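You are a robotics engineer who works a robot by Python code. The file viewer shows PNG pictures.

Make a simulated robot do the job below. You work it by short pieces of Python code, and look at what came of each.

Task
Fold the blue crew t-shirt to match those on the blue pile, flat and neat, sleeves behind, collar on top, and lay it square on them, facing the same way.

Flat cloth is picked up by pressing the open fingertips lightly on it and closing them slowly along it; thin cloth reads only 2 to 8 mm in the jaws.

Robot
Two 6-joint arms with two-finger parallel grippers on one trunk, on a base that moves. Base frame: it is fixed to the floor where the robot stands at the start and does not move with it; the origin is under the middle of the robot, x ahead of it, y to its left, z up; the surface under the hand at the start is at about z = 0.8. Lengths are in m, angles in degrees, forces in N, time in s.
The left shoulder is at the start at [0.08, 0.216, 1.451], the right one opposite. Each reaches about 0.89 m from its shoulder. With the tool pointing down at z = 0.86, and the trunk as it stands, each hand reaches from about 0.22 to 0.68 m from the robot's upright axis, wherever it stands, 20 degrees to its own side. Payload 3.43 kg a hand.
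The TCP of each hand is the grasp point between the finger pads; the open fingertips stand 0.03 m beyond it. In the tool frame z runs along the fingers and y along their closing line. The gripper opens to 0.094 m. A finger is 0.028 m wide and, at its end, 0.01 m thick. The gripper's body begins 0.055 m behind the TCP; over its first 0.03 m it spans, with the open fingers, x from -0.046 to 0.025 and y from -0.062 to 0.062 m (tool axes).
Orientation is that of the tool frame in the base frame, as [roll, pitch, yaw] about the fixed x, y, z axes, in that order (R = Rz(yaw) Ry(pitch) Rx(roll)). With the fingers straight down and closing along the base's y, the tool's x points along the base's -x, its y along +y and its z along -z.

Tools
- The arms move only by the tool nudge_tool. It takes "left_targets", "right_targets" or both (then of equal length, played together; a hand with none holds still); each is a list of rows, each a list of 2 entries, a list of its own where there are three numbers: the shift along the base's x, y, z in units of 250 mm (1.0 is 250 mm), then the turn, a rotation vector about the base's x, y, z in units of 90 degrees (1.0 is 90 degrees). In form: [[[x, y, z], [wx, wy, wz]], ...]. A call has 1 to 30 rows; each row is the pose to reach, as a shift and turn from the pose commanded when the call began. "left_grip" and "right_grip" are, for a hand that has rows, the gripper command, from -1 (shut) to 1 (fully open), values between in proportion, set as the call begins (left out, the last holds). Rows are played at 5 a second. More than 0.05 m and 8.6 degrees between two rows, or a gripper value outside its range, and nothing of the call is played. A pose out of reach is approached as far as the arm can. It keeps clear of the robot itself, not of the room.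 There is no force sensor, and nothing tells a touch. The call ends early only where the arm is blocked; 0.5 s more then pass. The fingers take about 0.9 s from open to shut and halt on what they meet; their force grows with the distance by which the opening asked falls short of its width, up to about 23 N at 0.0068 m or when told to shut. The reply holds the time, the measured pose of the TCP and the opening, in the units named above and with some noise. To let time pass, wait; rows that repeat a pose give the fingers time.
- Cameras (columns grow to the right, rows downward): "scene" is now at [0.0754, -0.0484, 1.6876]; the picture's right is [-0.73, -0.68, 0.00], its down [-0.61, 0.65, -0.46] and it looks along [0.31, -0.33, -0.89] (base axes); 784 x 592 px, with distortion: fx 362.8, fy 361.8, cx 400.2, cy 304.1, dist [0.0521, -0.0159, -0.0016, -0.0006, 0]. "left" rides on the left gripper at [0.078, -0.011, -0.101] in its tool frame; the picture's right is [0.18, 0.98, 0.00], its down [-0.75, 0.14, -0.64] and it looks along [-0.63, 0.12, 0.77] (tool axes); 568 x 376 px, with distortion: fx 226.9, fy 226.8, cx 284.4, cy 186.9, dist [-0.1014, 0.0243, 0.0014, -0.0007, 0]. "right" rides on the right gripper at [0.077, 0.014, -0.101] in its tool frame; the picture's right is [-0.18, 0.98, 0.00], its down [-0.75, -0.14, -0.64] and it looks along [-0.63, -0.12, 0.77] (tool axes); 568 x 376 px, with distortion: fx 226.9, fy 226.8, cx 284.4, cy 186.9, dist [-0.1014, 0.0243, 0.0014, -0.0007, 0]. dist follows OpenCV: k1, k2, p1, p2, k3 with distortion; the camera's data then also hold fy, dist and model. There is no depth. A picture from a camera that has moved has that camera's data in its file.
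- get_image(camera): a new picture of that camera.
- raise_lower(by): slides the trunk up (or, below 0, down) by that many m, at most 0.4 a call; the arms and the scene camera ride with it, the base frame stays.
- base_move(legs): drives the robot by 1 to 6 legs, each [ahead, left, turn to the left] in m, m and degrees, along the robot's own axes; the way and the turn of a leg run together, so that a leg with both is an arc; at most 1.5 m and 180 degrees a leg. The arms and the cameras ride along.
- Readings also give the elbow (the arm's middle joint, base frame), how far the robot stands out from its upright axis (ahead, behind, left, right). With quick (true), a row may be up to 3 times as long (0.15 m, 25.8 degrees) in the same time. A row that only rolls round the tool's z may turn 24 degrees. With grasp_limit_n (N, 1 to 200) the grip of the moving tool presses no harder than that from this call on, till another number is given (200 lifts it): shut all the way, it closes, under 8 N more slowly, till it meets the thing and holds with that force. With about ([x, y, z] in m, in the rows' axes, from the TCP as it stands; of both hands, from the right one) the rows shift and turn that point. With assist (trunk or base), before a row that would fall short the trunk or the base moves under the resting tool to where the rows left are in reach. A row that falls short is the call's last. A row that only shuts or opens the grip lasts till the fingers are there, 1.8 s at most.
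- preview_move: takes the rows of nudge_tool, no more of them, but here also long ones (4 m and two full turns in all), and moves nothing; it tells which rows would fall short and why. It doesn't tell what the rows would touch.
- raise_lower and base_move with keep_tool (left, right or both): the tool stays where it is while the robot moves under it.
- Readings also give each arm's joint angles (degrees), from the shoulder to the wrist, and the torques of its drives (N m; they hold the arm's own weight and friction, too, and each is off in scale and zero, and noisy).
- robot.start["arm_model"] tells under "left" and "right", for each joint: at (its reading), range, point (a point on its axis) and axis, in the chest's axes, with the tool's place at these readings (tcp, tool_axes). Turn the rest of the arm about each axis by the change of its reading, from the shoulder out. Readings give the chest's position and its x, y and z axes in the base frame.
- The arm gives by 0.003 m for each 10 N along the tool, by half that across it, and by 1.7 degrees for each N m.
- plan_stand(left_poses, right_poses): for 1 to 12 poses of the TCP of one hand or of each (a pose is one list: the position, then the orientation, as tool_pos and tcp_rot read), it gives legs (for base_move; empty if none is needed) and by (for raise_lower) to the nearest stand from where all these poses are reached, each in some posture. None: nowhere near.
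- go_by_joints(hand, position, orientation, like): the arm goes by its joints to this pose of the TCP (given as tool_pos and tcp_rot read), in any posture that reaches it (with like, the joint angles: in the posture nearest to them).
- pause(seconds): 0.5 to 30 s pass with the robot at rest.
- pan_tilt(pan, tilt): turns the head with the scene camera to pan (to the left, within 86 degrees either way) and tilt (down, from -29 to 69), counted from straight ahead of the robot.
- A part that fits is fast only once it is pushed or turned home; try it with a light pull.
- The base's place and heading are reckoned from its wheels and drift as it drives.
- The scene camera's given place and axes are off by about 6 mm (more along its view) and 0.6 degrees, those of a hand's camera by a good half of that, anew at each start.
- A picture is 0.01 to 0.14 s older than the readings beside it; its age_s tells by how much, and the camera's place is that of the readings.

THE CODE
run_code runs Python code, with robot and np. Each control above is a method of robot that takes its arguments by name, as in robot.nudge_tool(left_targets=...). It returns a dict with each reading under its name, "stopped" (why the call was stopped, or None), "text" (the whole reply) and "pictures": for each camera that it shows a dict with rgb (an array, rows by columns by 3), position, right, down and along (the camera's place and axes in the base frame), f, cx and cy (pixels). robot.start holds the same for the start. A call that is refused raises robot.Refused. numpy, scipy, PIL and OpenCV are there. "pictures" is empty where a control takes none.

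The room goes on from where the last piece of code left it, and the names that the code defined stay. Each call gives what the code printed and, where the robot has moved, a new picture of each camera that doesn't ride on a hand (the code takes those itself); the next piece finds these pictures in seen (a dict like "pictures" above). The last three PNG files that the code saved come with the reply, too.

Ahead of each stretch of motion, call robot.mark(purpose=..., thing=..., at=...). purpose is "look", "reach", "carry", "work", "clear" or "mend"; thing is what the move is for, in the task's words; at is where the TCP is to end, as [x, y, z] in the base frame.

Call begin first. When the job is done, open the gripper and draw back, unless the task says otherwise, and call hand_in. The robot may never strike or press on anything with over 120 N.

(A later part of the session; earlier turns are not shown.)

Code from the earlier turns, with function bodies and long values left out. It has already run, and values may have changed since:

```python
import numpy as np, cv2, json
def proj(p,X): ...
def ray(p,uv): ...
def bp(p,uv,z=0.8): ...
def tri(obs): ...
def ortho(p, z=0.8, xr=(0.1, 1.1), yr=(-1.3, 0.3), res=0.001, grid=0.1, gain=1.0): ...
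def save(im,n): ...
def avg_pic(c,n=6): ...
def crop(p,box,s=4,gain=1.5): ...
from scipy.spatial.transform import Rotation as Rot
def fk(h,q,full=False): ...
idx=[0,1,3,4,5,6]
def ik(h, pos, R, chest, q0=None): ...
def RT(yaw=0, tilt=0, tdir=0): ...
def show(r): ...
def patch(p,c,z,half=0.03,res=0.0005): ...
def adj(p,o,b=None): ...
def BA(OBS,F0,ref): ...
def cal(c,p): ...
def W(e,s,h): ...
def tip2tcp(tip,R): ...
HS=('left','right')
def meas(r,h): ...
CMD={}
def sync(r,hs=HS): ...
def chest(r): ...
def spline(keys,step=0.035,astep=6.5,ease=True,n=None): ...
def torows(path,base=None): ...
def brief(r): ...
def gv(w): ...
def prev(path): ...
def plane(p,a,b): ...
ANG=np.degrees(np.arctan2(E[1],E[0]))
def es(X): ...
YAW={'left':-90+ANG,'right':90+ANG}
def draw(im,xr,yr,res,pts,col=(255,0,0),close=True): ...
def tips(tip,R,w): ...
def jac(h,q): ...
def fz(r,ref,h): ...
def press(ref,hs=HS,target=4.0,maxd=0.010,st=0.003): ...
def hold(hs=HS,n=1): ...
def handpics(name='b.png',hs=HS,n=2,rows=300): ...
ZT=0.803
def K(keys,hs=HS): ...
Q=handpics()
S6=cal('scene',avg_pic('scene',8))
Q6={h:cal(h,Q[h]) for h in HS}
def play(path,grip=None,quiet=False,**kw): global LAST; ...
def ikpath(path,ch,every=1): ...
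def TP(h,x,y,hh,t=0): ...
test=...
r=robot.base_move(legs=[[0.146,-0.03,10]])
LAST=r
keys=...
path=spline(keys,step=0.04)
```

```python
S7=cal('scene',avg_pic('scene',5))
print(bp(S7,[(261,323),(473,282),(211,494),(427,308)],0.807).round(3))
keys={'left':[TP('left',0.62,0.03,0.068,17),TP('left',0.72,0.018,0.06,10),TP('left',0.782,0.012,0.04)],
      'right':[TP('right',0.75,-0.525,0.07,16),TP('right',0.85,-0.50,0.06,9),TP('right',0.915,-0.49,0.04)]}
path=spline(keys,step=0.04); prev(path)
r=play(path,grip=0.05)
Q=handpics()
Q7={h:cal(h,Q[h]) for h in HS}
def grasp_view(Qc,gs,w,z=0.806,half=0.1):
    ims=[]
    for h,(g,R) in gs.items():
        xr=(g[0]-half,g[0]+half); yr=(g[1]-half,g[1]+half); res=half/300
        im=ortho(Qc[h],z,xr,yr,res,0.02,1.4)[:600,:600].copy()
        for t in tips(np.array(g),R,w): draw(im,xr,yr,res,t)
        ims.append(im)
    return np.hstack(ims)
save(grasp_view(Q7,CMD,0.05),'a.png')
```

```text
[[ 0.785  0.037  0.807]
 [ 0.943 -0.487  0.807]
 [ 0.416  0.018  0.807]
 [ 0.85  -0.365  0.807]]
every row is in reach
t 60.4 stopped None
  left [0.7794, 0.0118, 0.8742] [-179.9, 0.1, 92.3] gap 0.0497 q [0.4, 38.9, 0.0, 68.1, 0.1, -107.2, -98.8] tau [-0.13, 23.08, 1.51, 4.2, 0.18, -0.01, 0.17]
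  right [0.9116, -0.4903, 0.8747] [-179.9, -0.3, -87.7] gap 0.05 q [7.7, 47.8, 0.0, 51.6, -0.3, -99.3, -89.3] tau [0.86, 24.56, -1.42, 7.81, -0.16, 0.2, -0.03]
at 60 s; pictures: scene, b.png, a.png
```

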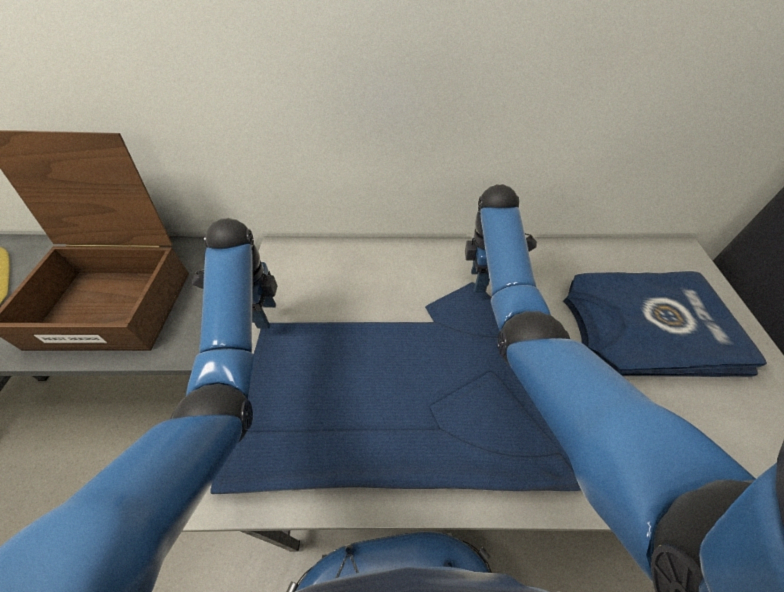

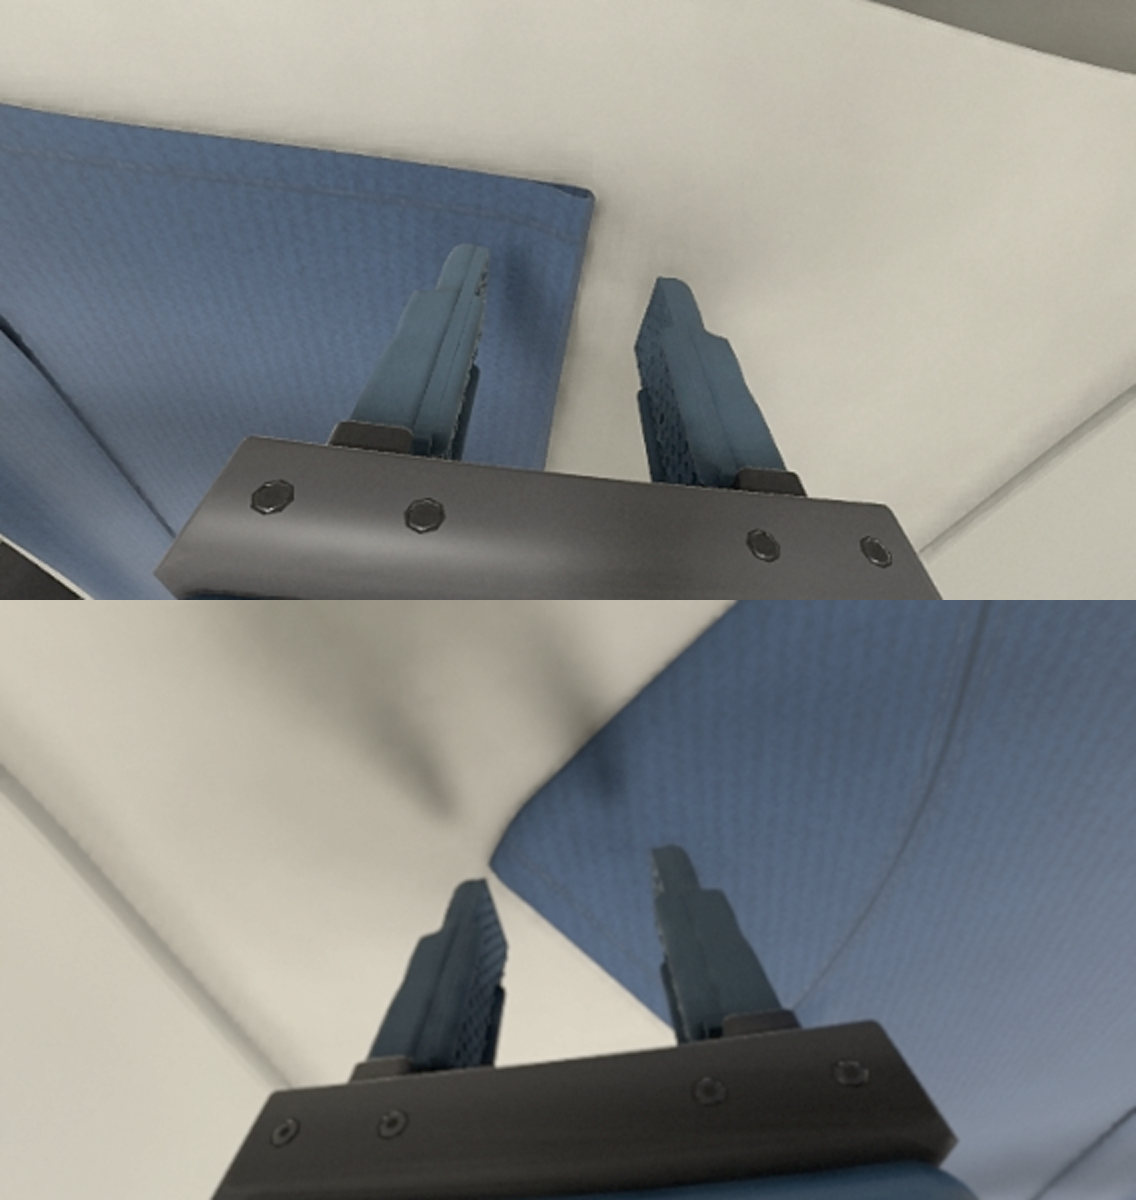

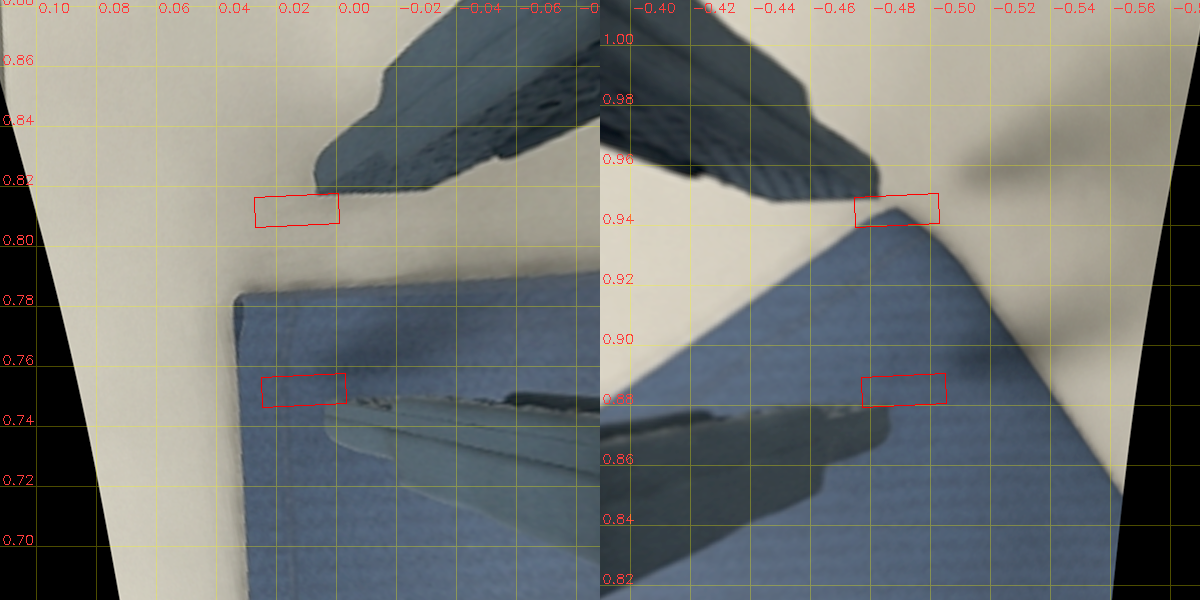

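```python
sync(robot.get_image(camera='left') if 'left_tool_pos' in robot.get_image(camera='left') else LAST)
print({h:CMD[h][0] for h in HS})
g={'left':(0.769,0.016),'right':(0.903,-0.489)}
r=play(spline({h:[TP(h,*g[h],0.022),TP(h,*g[h],0.005)] for h in HS},step=0.015),quiet=True); ref=r
r=play({h:[TP(h,*g[h],0.0),TP(h,*g[h],-0.0035)] for h in HS})
r=press(ref)
Q=handpics('a.png',n=1)
robot.mark(purpose="work",thing="blue crew t-shirt, pinch hem corner and sleeve",at=CMD['right'][0].round(3).tolist())
r=play(hold(),grip=0,grasp_limit_n=7)
Q=handpics()
```

```text
{'left': array([0.7794, 0.0118, 0.8742]), 'right': array([ 0.9116, -0.4903,  0.8747])}
t 62.7 stopped None
  left [0.7692, 0.0159, 0.8325] [-179.9, 0.1, 92.3] gap 0.0497 q [1.0, 36.2, 0.0, 65.2, 0.0, -101.5, -99.4] tau [-0.57, 19.6, 1.48, 2.41, 0.05, 0.19, 0.2]
  right [0.9035, -0.4894, 0.8322] [-179.7, 0.3, -87.8] gap 0.05 q [7.7, 45.9, 0.0, 47.4, 0.3, -93.1, -89.3] tau [0.61, 21.52, -1.35, 6.49, -0.14, 0.45, -0.07]
{'left': (5.1, 0.8325, np.float64(0.8295)), 'right': (4.3, 0.8322, np.float64(0.8295))}
t 66.4 stopped None
  left [0.7685, 0.016, 0.8326] [179.8, -0.1, 92.1] gap 0.0065 q [1.0, 35.9, 0.0, 65.8, -0.1, -101.6, -99.5] tau [-0.5, 18.86, 1.4, 2.75, 0.15, 0.2, 0.15]
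  right [0.9039, -0.4895, 0.8323] [-179.5, 0.3, -87.8] gap 0.004 q [7.7, 45.8, 0.0, 47.7, 0.3, -93.1, -89.2] tau [0.51, 21.52, -1.32, 6.25, -0.12, 0.48, -0.07]
at 67 s; pictures: scene, a.png, b.png
```

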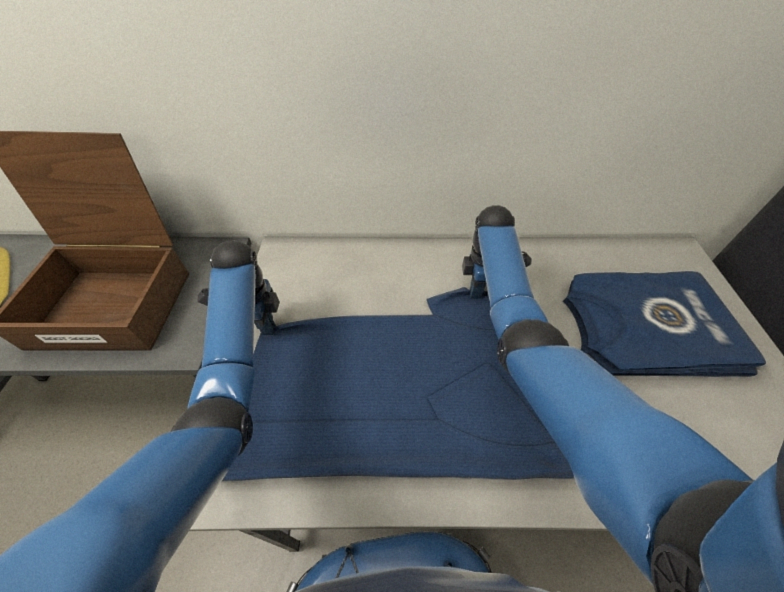

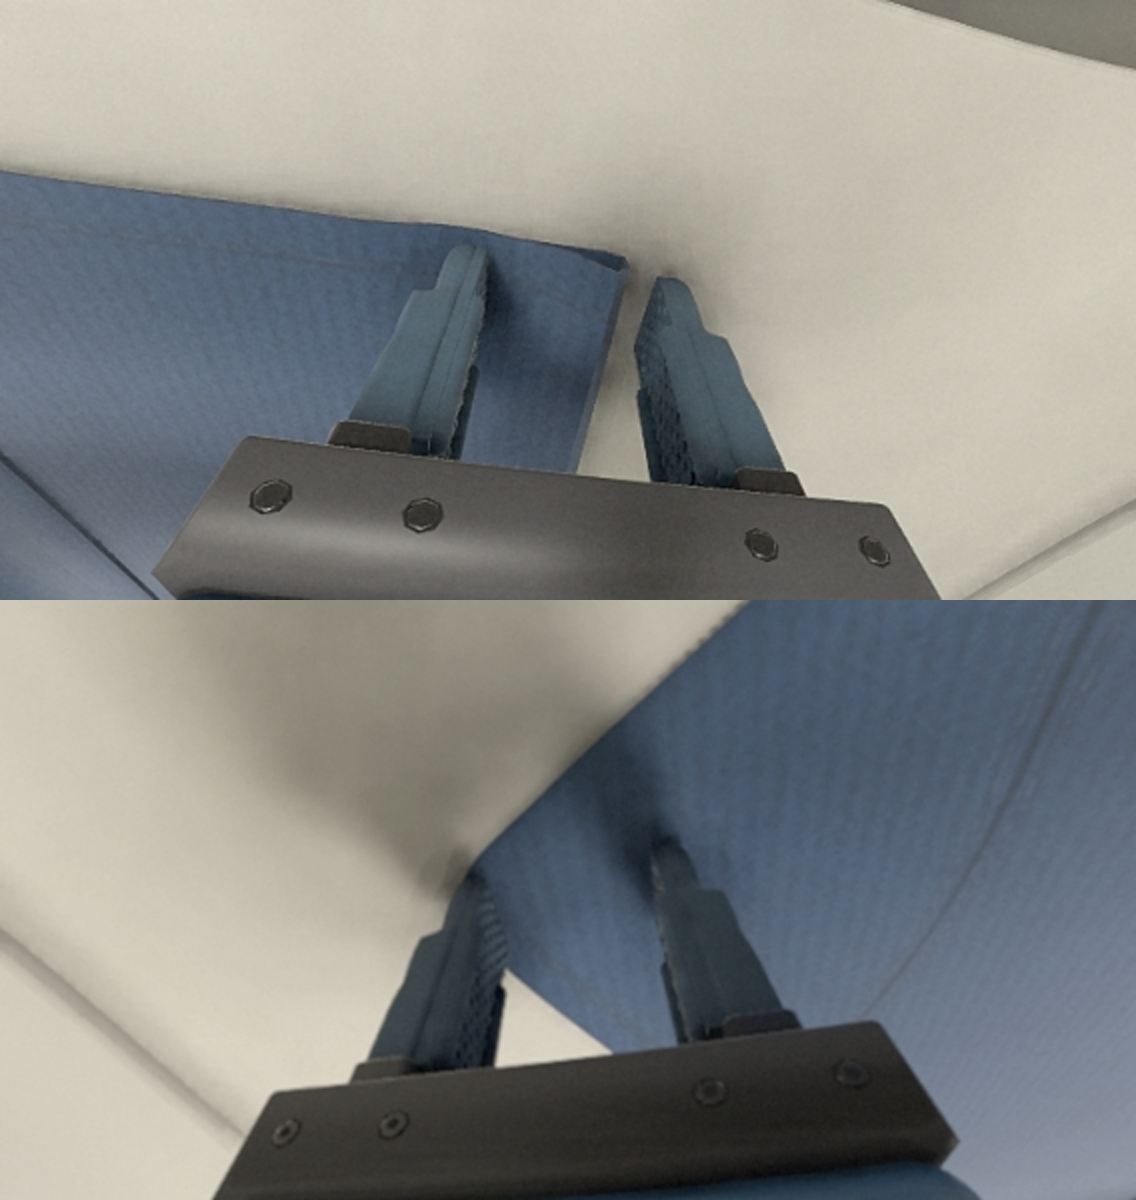

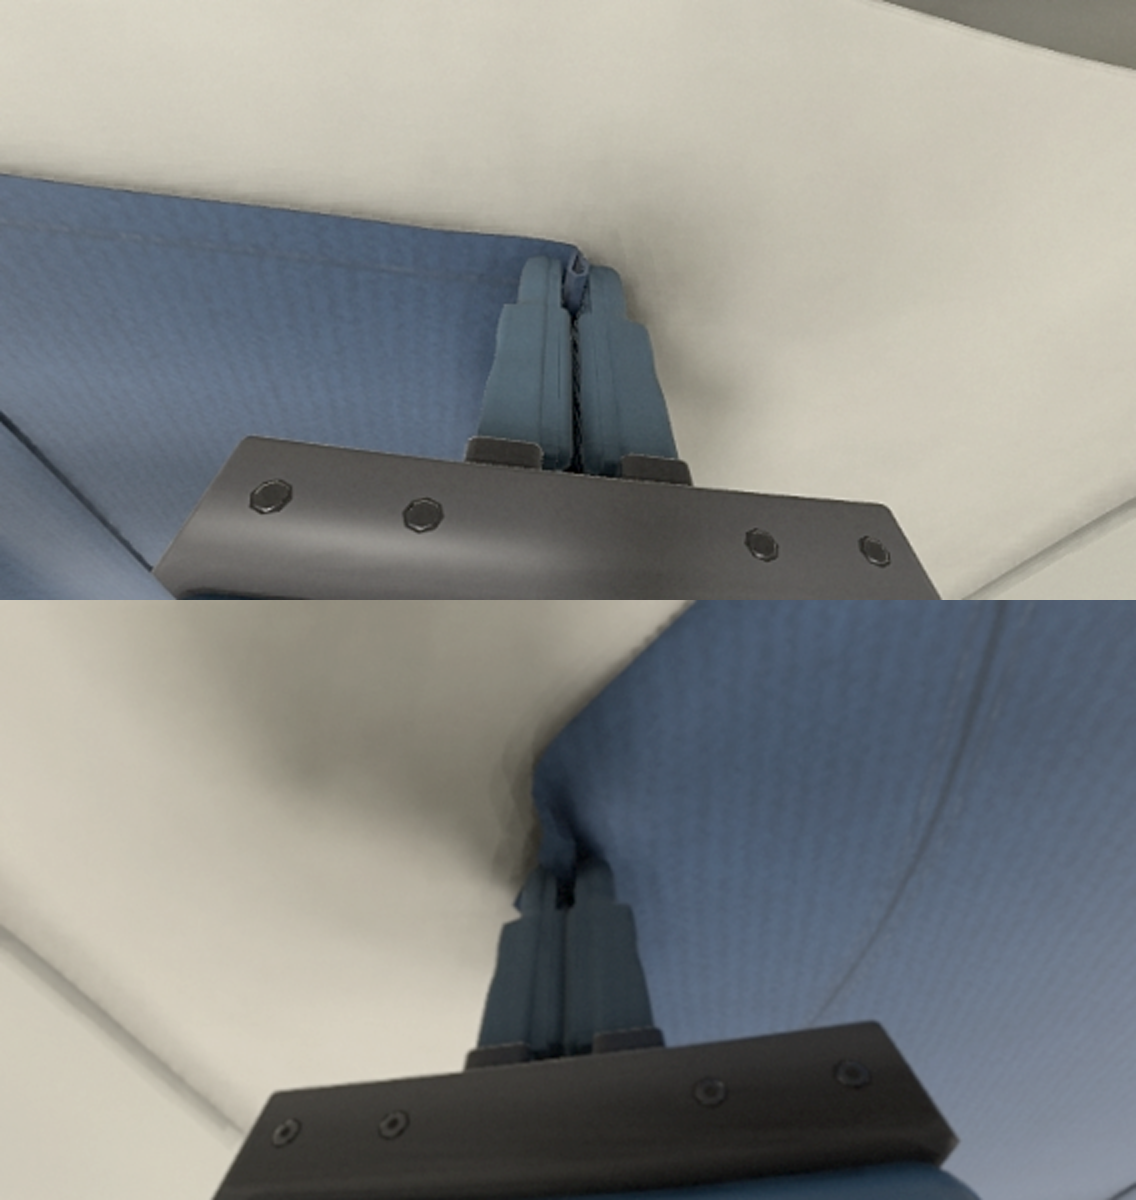

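```python
S8=cal('scene',avg_pic('scene',5))
save(ortho(S8,z=0.807,xr=(0.33,1.03),yr=(-0.75,0.12),res=0.0007,grid=0.05,gain=1.7),'a.png')
def edge_x(S,y,x0,x1,z=0.807):
    xs=np.arange(x0,x1,0.0005); uv=proj(S,np.c_[xs,np.full_like(xs,y),np.full_like(xs,z)]).astype(np.float32)
    v=cv2.remap(S['rgb'],uv[None,:,0],uv[None,:,1],cv2.INTER_LINEAR)[0].astype(float)[:,0]
    mid=(np.median(v[:10])+np.median(v[-10:]))/2
    return round(xs[np.argmax((v<mid) if v[0]>mid else (v>mid))],4)
for y in(0,-0.1,-0.2,-0.3,-0.4,-0.5,-0.55): print(y,edge_x(S8,y,0.405,0.5,0.809),edge_x(S7,y,0.395,0.5,0.809),edge_x(S8,y,0.76,0.86))
```

```text
0 0.434 0.4145 0.7945
-0.1 0.4425 0.421 0.8075
-0.2 0.443 0.4305 0.8195
-0.3 0.4515 0.431 0.8255
-0.4 0.4555 0.4355 0.7615
-0.5 0.458 0.44 0.767
-0.55 0.46 0.4555 0.7785
at 67 s; pictures: a.png
```

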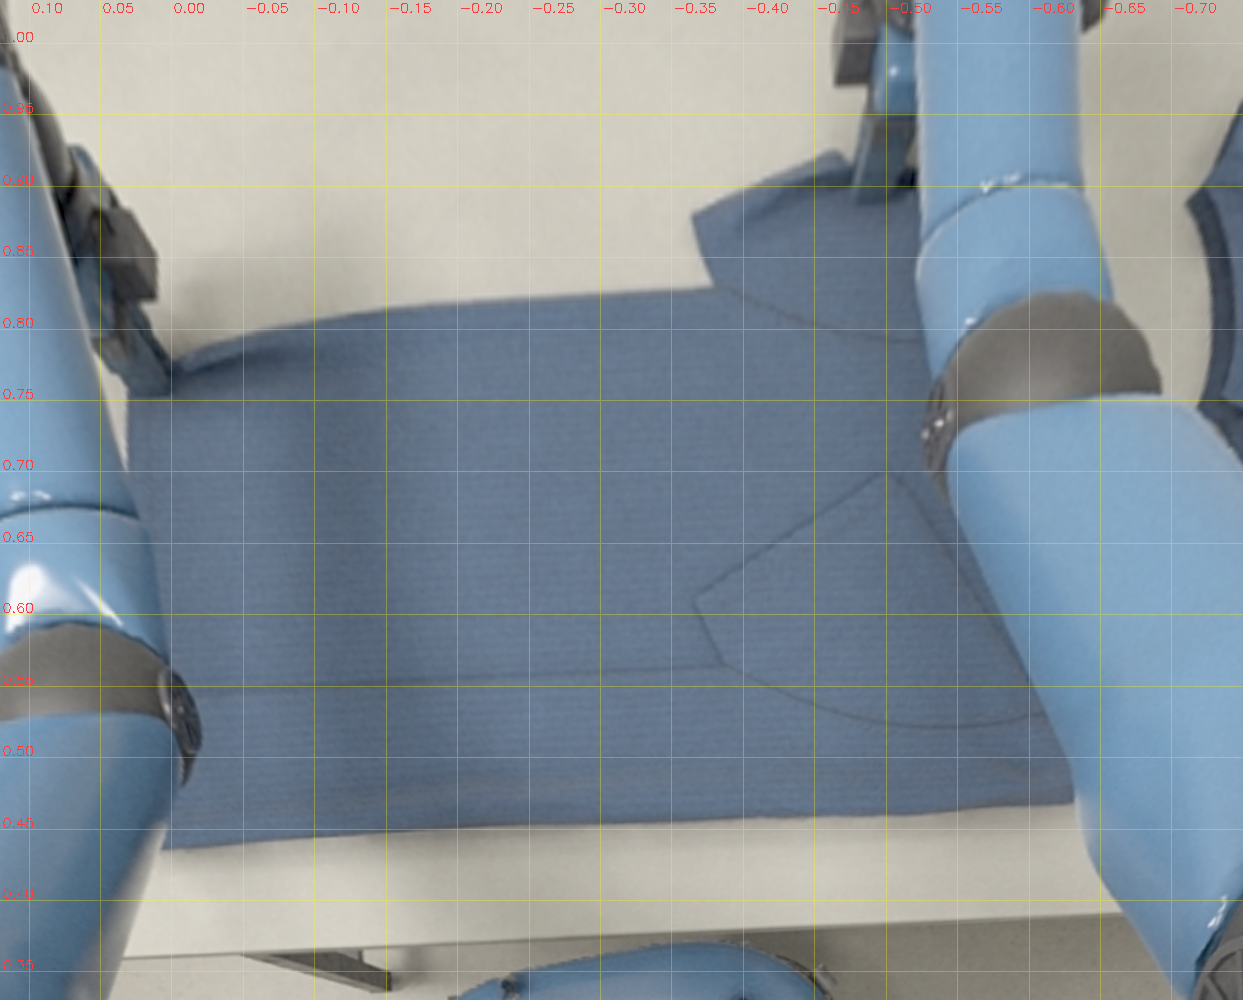

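```python
ANG2=2.5; E2=np.array([np.cos(np.radians(ANG2)),np.sin(np.radians(ANG2))])
FL={'left':np.array([0.7685,0.016])-0.0645*E2,'right':np.array([0.9039,-0.4895])-0.177*E2}
def FP(h,e,hh,t): return TP(h,*(FL[h]+e*E2),hh,t)
kL=[(0.063,0.006,0),(0.056,0.02,4),(0.035,0.044,10),(0.002,0.058,18),(-0.026,0.048,27),(-0.043,0.028,35),(-0.049,0.017,40)]
kR=[(0.168,0.025,2),(0.125,0.10,16),(0.055,0.15,29),(-0.008,0.165,35),(-0.07,0.145,35),(-0.125,0.088,30),(-0.161,0.021,27)]
keys={'left':[FP('left',*k) for k in kL],'right':[FP('right',*k) for k in kR]}
path=spline(keys,step=0.025); print(len(path['left']))
ikpath(keys,chest(LAST)); prev(path)
```

```text
22
left
   [0.767 0.016 0.839] 0.0 [   1.   36.   67.   -0. -103.  -99.] [ 0.46 -0.05  1.01]
   [0.758 0.016 0.853] 0.0 [   1.   32.   76.    1. -104. -100.] [ 0.44 -0.05  0.99]
   [0.734 0.015 0.877] 0.0 [   2.   26.   90.    2. -106. -100.] [ 0.4  -0.05  0.97]
   [0.697 0.013 0.89 ] 0.0 [   4.   17.  105.    4. -105. -101.] [ 0.36 -0.06  0.95]
   [0.664 0.012 0.878] 0.0 [   6.    7.  115.    7.  -95. -102.] [ 0.29 -0.07  0.93]
   [0.644 0.011 0.856] 0.0 [   8.   -2.  118.    9.  -82. -105.] [ 0.24 -0.09  0.92]
   [0.636 0.01  0.843] 0.0 [   9.   -7.  118.   12.  -73. -107.] [ 0.21 -0.1   0.92]
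right
   [ 0.894 -0.49   0.858] 0.0 [  8.  42.  59.  -0. -99. -89.] [ 0.57 -0.51  1.04]
   [ 0.844 -0.492  0.932] 0.0 [   7.   29.   95.   -0. -108.  -89.] [ 0.5  -0.51  0.98]
   [ 0.767 -0.495  0.979] 0.0 [   7.   16.  123.   -1. -110.  -89.] [ 0.43 -0.51  0.94]
   [ 0.702 -0.498  0.993] 0.0 [   7.    6.  139.   -1. -109.  -89.] [ 0.37 -0.52  0.92]
   [ 0.64  -0.501  0.973] 2.0 [   7.   -6.  147.   -1. -106.  -89.] [ 0.3  -0.52  0.92]
   [ 0.587 -0.503  0.917] 3.0 [  6. -19. 147.  -1. -98. -88.] [ 0.22 -0.53  0.93]
   [ 0.553 -0.505  0.851] 0.0 [  6. -29. 142.  -1. -85. -88.] [ 0.15 -0.53  0.95]
right hand would fall short: row 15, 16, 17, 18 (row 15: joint 3 at its end (1 is at the shoulder); short by 0.009 m and 0.0 degrees; another posture of the arm reaches the last pose; with assist the robot looks for a place from which the rows are in reach)
at 67 s; pictures: scene
```

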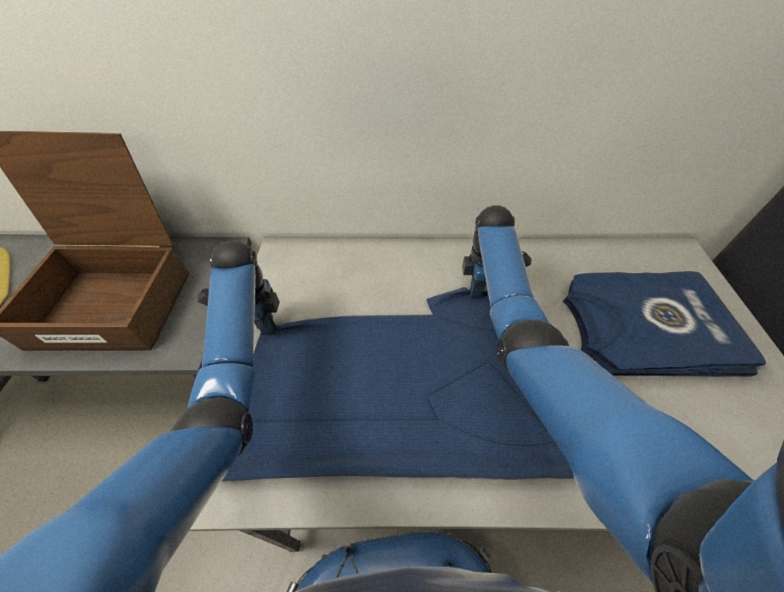

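```python
kR=[(0.168,0.025,2),(0.125,0.10,16),(0.055,0.15,29),(-0.008,0.163,33),(-0.068,0.135,30),(-0.122,0.078,25),(-0.161,0.021,25)]
keys={'left':[FP('left',*k) for k in kL],'right':[FP('right',*k) for k in kR]}
path=spline(keys,step=0.025)
t=robot.preview_move(**torows(path))['text']; print(t)
if t.startswith('every row'):
    robot.mark(purpose="work",thing="blue crew t-shirt, fold the second side in",at=keys['right'][-1][0].round(3).tolist())
    r=play(path,grip=0,grasp_limit_n=200)
    Q=handpics()
    S=cal('scene',avg_pic('scene',4))
    save(ortho(S,z=0.807,xr=(0.33,0.93),yr=(-0.75,0.12),res=0.0007,grid=0.05,gain=1.7),'a.png')
```

```text
every row is in reach
t 71.9 stopped None
  left [0.636, 0.0102, 0.8426] [139.6, -0.1, 92.1] gap 0.0036 q [9.2, -7.0, 0.0, 118.6, 11.9, -72.9, -107.3] tau [-0.39, 8.73, 1.46, 4.69, 0.36, 0.64, 0.16]
  right [0.5551, -0.5049, 0.8509] [-154.7, 0.4, -87.6] gap 0.0036 q [6.7, -28.0, 0.0, 141.5, -0.4, -88.2, -88.4] tau [0.39, 2.33, -1.42, 7.74, -0.14, 0.8, -0.09]
at 72 s; pictures: scene, b.png, a.png
```

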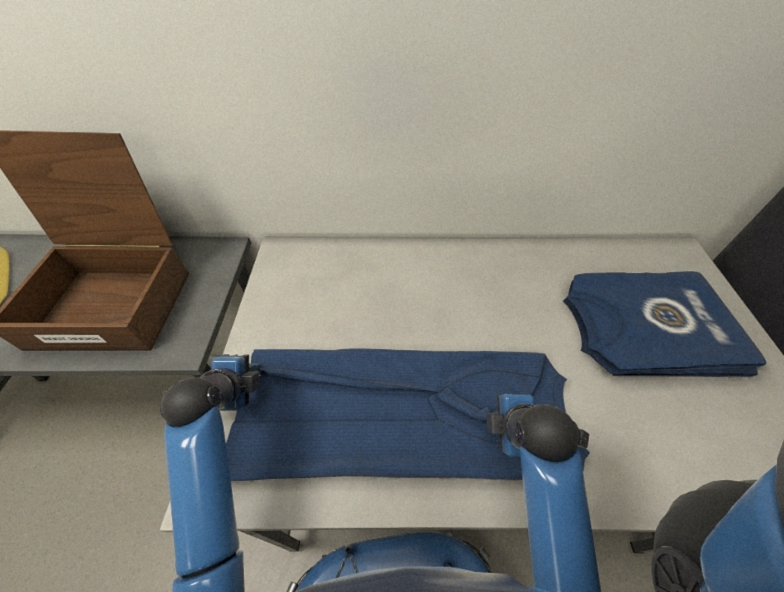

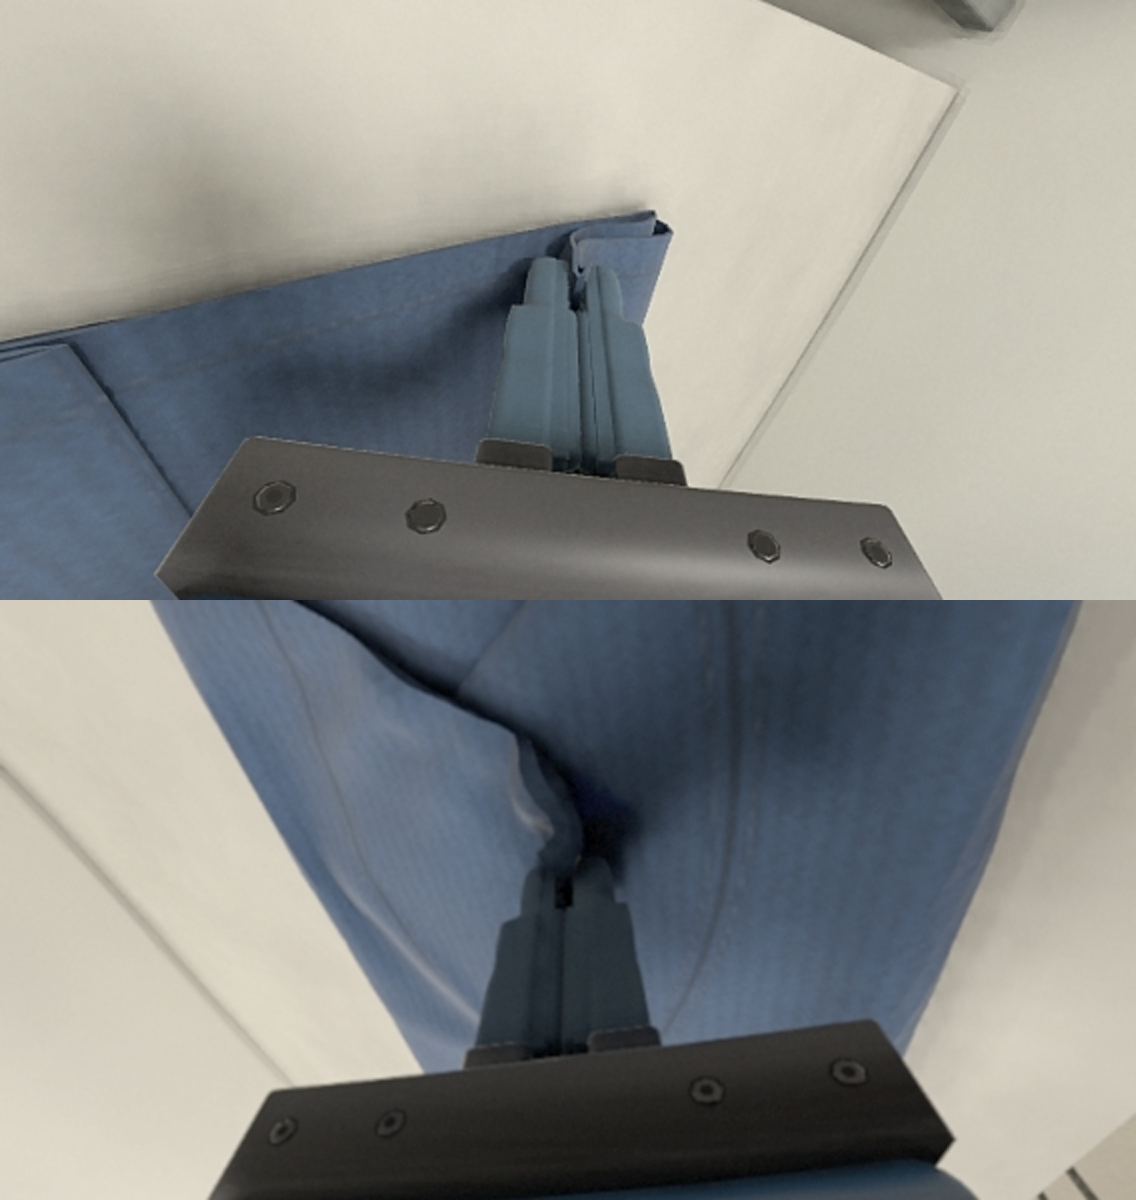

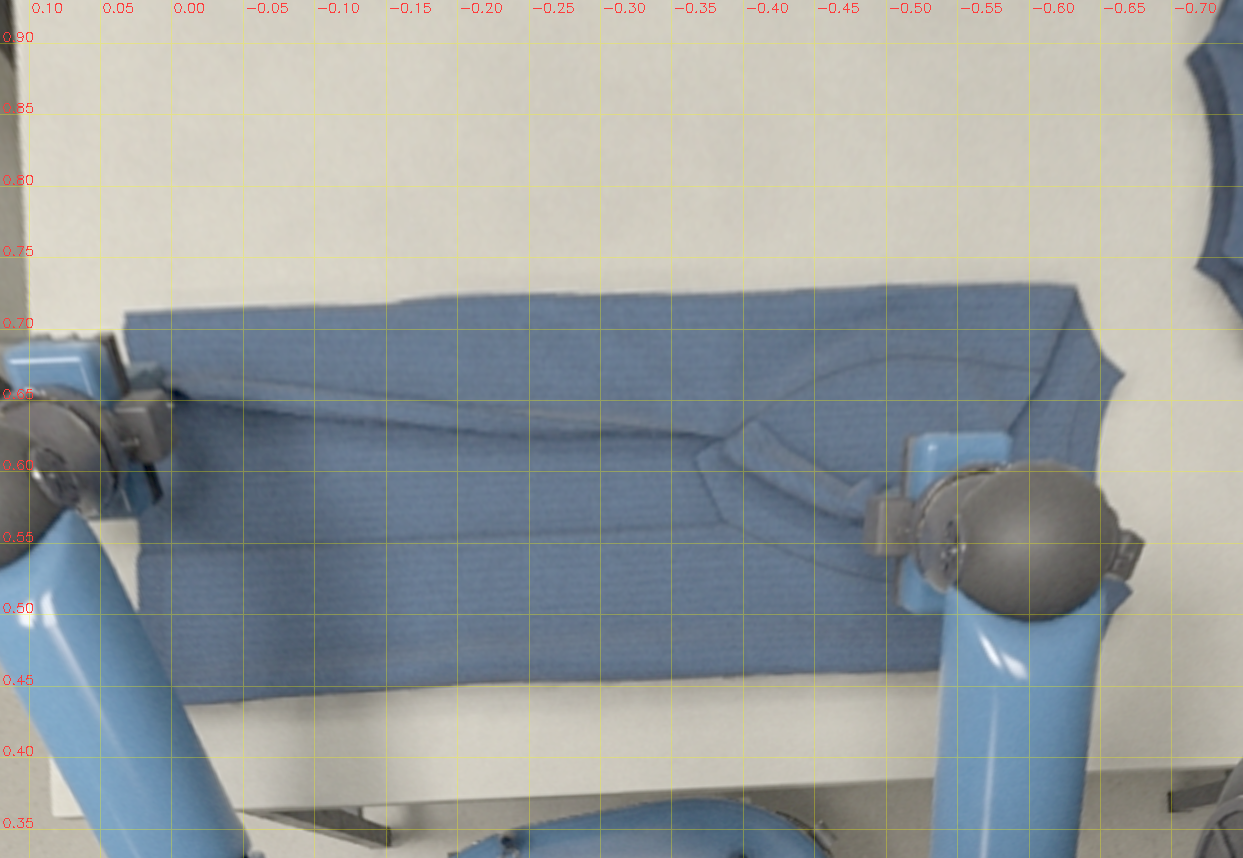

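```python
kL=[(-0.07,0.019,30),(-0.095,0.022,22),(-0.105,0.05,18)]
kR=[(-0.183,0.021,17),(-0.208,0.023,12),(-0.222,0.045,12)]
keys={'left':[FP('left',*k) for k in kL],'right':[FP('right',*k) for k in kR]}
path=spline(keys,step=0.014)
t=robot.preview_move(**torows(path))['text']; print(t)
robot.mark(purpose="clear",thing="blue crew t-shirt",at=keys['right'][-1][0].round(3).tolist())
r=play(hold(),grip=0.02)
Q=handpics('a.png',n=1)
if t.startswith('every row'):
    r=play(path)
    Q=handpics()
```

```text
right hand would fall short: row 7, 8 (row 7: joint 3 at its end (1 is at the shoulder); short by 0.008 m and 0.0 degrees; the last pose is in reach with the trunk moved by 0.05 m; with assist the robot looks for a place from which the rows are in reach)
t 72.7 stopped None
  left [0.6362, 0.0102, 0.8424] [139.6, -0.1, 92.1] gap 0.0194 q [9.2, -6.9, 0.0, 118.5, 11.9, -72.9, -107.3] tau [-0.48, 7.66, 1.57, 4.67, 0.42, 0.66, 0.19]
  right [0.5552, -0.5048, 0.8506] [-154.7, 0.4, -87.6] gap 0.0194 q [6.7, -27.9, 0.0, 141.5, -0.4, -88.2, -88.4] tau [0.33, 2.04, -1.32, 7.98, -0.09, 0.88, -0.09]
at 73 s; pictures: scene, a.png
```

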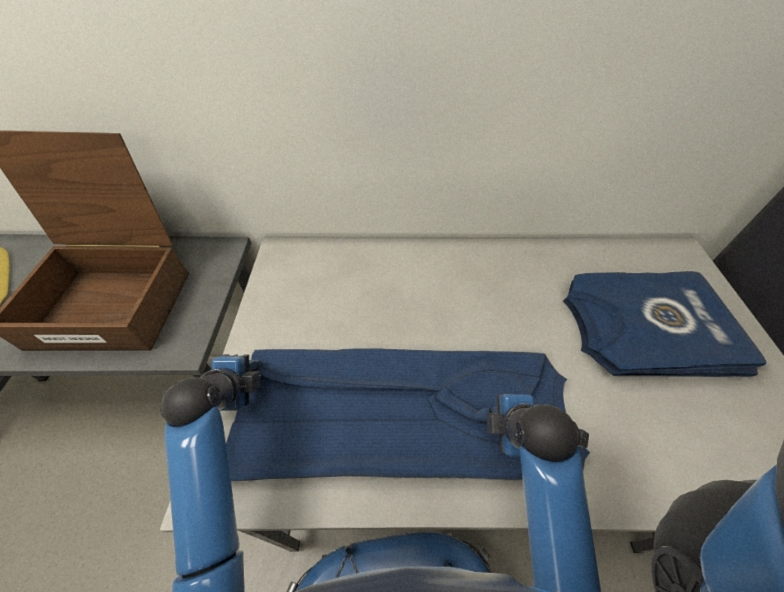

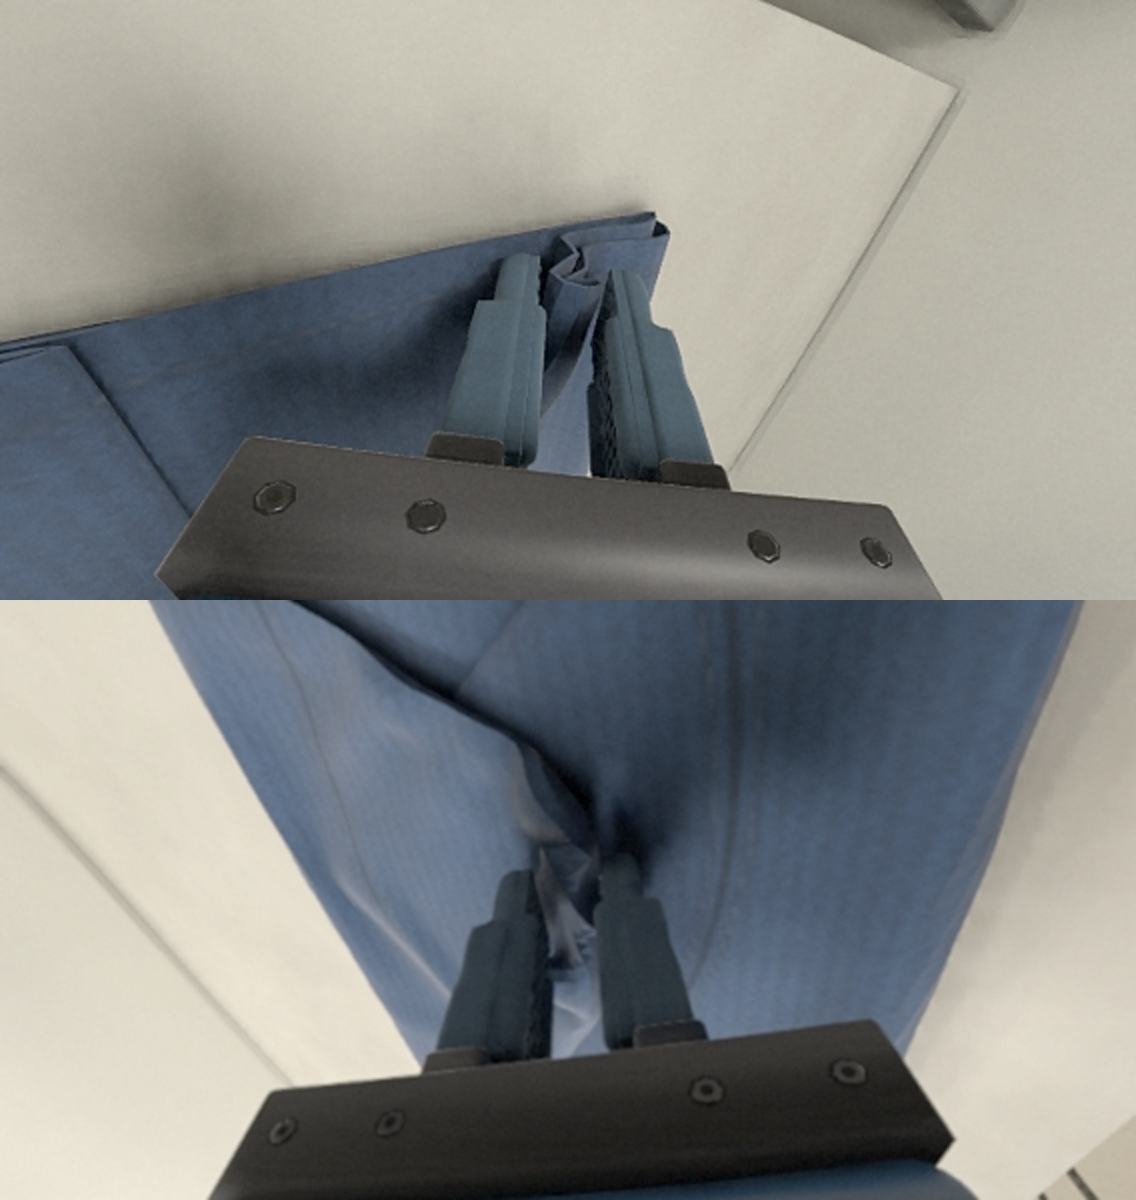

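```python
kL=[(-0.066,0.014,30),(-0.09,0.013,20),(-0.11,0.016,15),(-0.115,0.04,12)]
kR=[(-0.178,0.017,18),(-0.198,0.016,11),(-0.218,0.019,6),(-0.22,0.034,6)]
keys={'left':[FP('left',*k) for k in kL],'right':[FP('right',*k) for k in kR]}
path=spline(keys,step=0.014)
ikpath(keys,chest(LAST))
t=robot.preview_move(**torows(path))['text']; print(t)
if t.startswith('every row'):
    robot.mark(purpose="work",thing="blue crew t-shirt, smooth the folded-in edge",at=keys['right'][-1][0].round(3).tolist())
    r=play(path)
    Q=handpics()
```

```text
left
   [0.623 0.01  0.843] 0.0 [   8.   -3.  119.    8.  -87. -105.] [ 0.23 -0.09  0.92]
   [0.604 0.009 0.844] 0.0 [   8.   -0.  119.    5.  -99. -104.] [ 0.25 -0.09  0.92]
   [0.586 0.008 0.848] 0.0 [   8.    0.  120.    4. -106. -104.] [ 0.26 -0.09  0.92]
   [0.583 0.008 0.872] 0.0 [   7.    3.  122.    4. -113. -104.] [ 0.27 -0.08  0.92]
right
   [ 0.54  -0.505  0.849] 0.0 [  6. -26. 142.  -1. -98. -88.] [ 0.18 -0.53  0.94]
   [ 0.524 -0.506  0.848] 0.0 [   6.  -24.  142.   -0. -107.  -88.] [ 0.19 -0.53  0.93]
   [ 0.506 -0.507  0.852] 0.0 [   6.  -23.  142.   -0. -113.  -88.] [ 0.19 -0.53  0.93]
   [ 0.504 -0.507  0.867] 3.2 [   6.  -23.  145.   -0. -115.  -88.] [ 0.19 -0.53  0.93]
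every row is in reach
t 75.2 stopped None
  left [0.5837, 0.0078, 0.8721] [167.9, 0.0, 92.1] gap 0.0194 q [7.3, 3.1, 0.0, 122.0, 3.6, -113.4, -104.0] tau [-0.2, 11.25, 1.33, 3.68, 0.21, 0.26, 0.14]
  right [0.5048, -0.5071, 0.8644] [-173.5, 0.2, -87.7] gap 0.0194 q [6.7, -22.9, 0.0, 144.7, 0.0, -115.2, -88.3] tau [0.53, 3.04, -1.3, 7.0, -0.11, 0.49, -0.09]
at 75 s; pictures: scene, b.png
```

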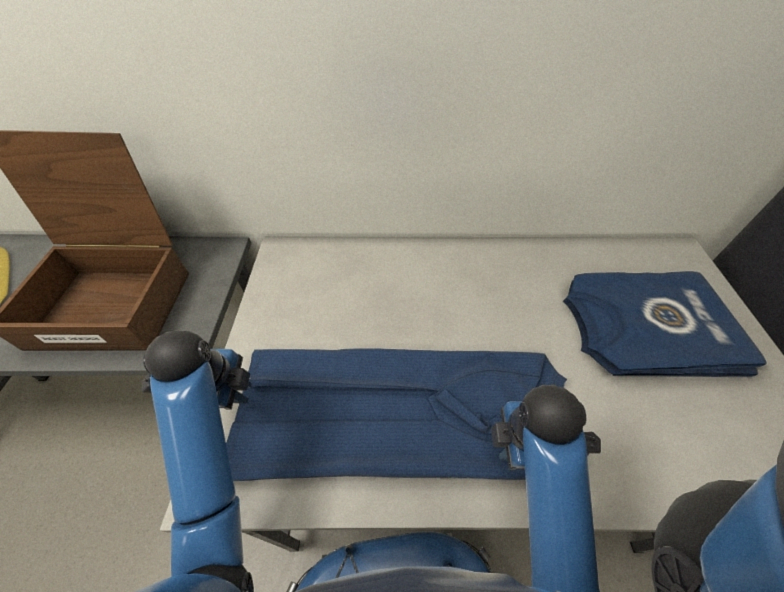

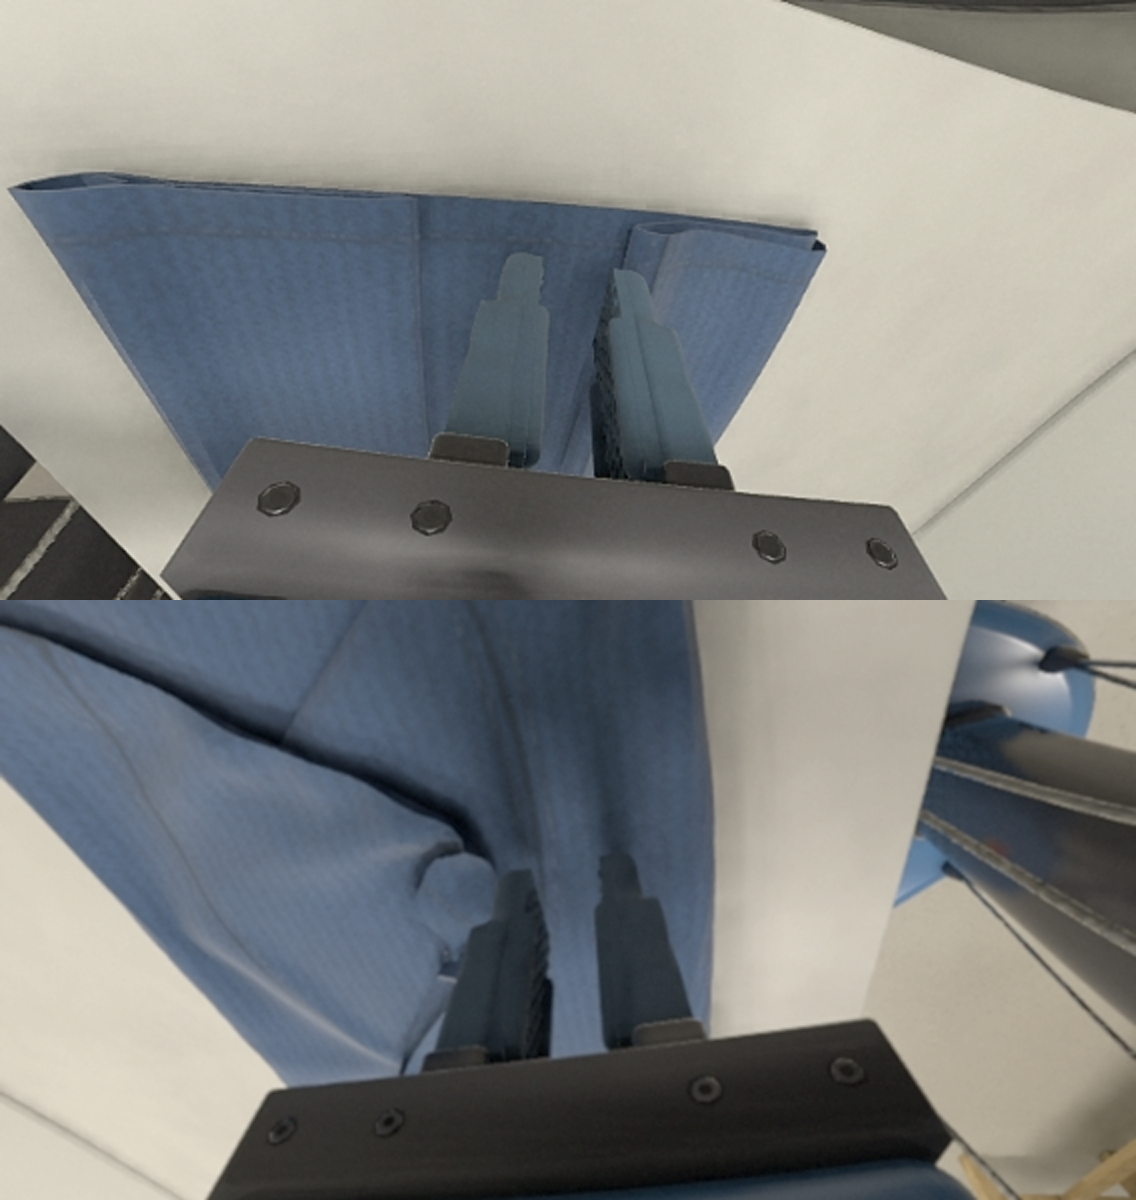

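```python
sync(LAST)
S9=cal('scene',avg_pic('scene',12)); Q9={h:cal(h,avg_pic(h,6)) for h in HS}
def enh(im,lo=20,hi=150): return np.clip((im.astype(float)-lo)*255/(hi-lo),0,255).astype(np.uint8)
save(cv2.resize(enh(S9['rgb'][335:490,400:600]),None,fx=6,fy=6,interpolation=cv2.INTER_CUBIC),'a.png')
save(cv2.resize(enh(Q9['right']['rgb'][40:250,80:380],20,170),None,fx=4,fy=4,interpolation=cv2.INTER_CUBIC),'b.png')
save(enh(ortho(Q9['right'],z=0.815,xr=(0.43,0.75),yr=(-0.62,-0.3),res=0.0004,grid=0.05),20,170),'c.png')
```

```text
at 75 s; pictures: a.png, b.png, c.png
```

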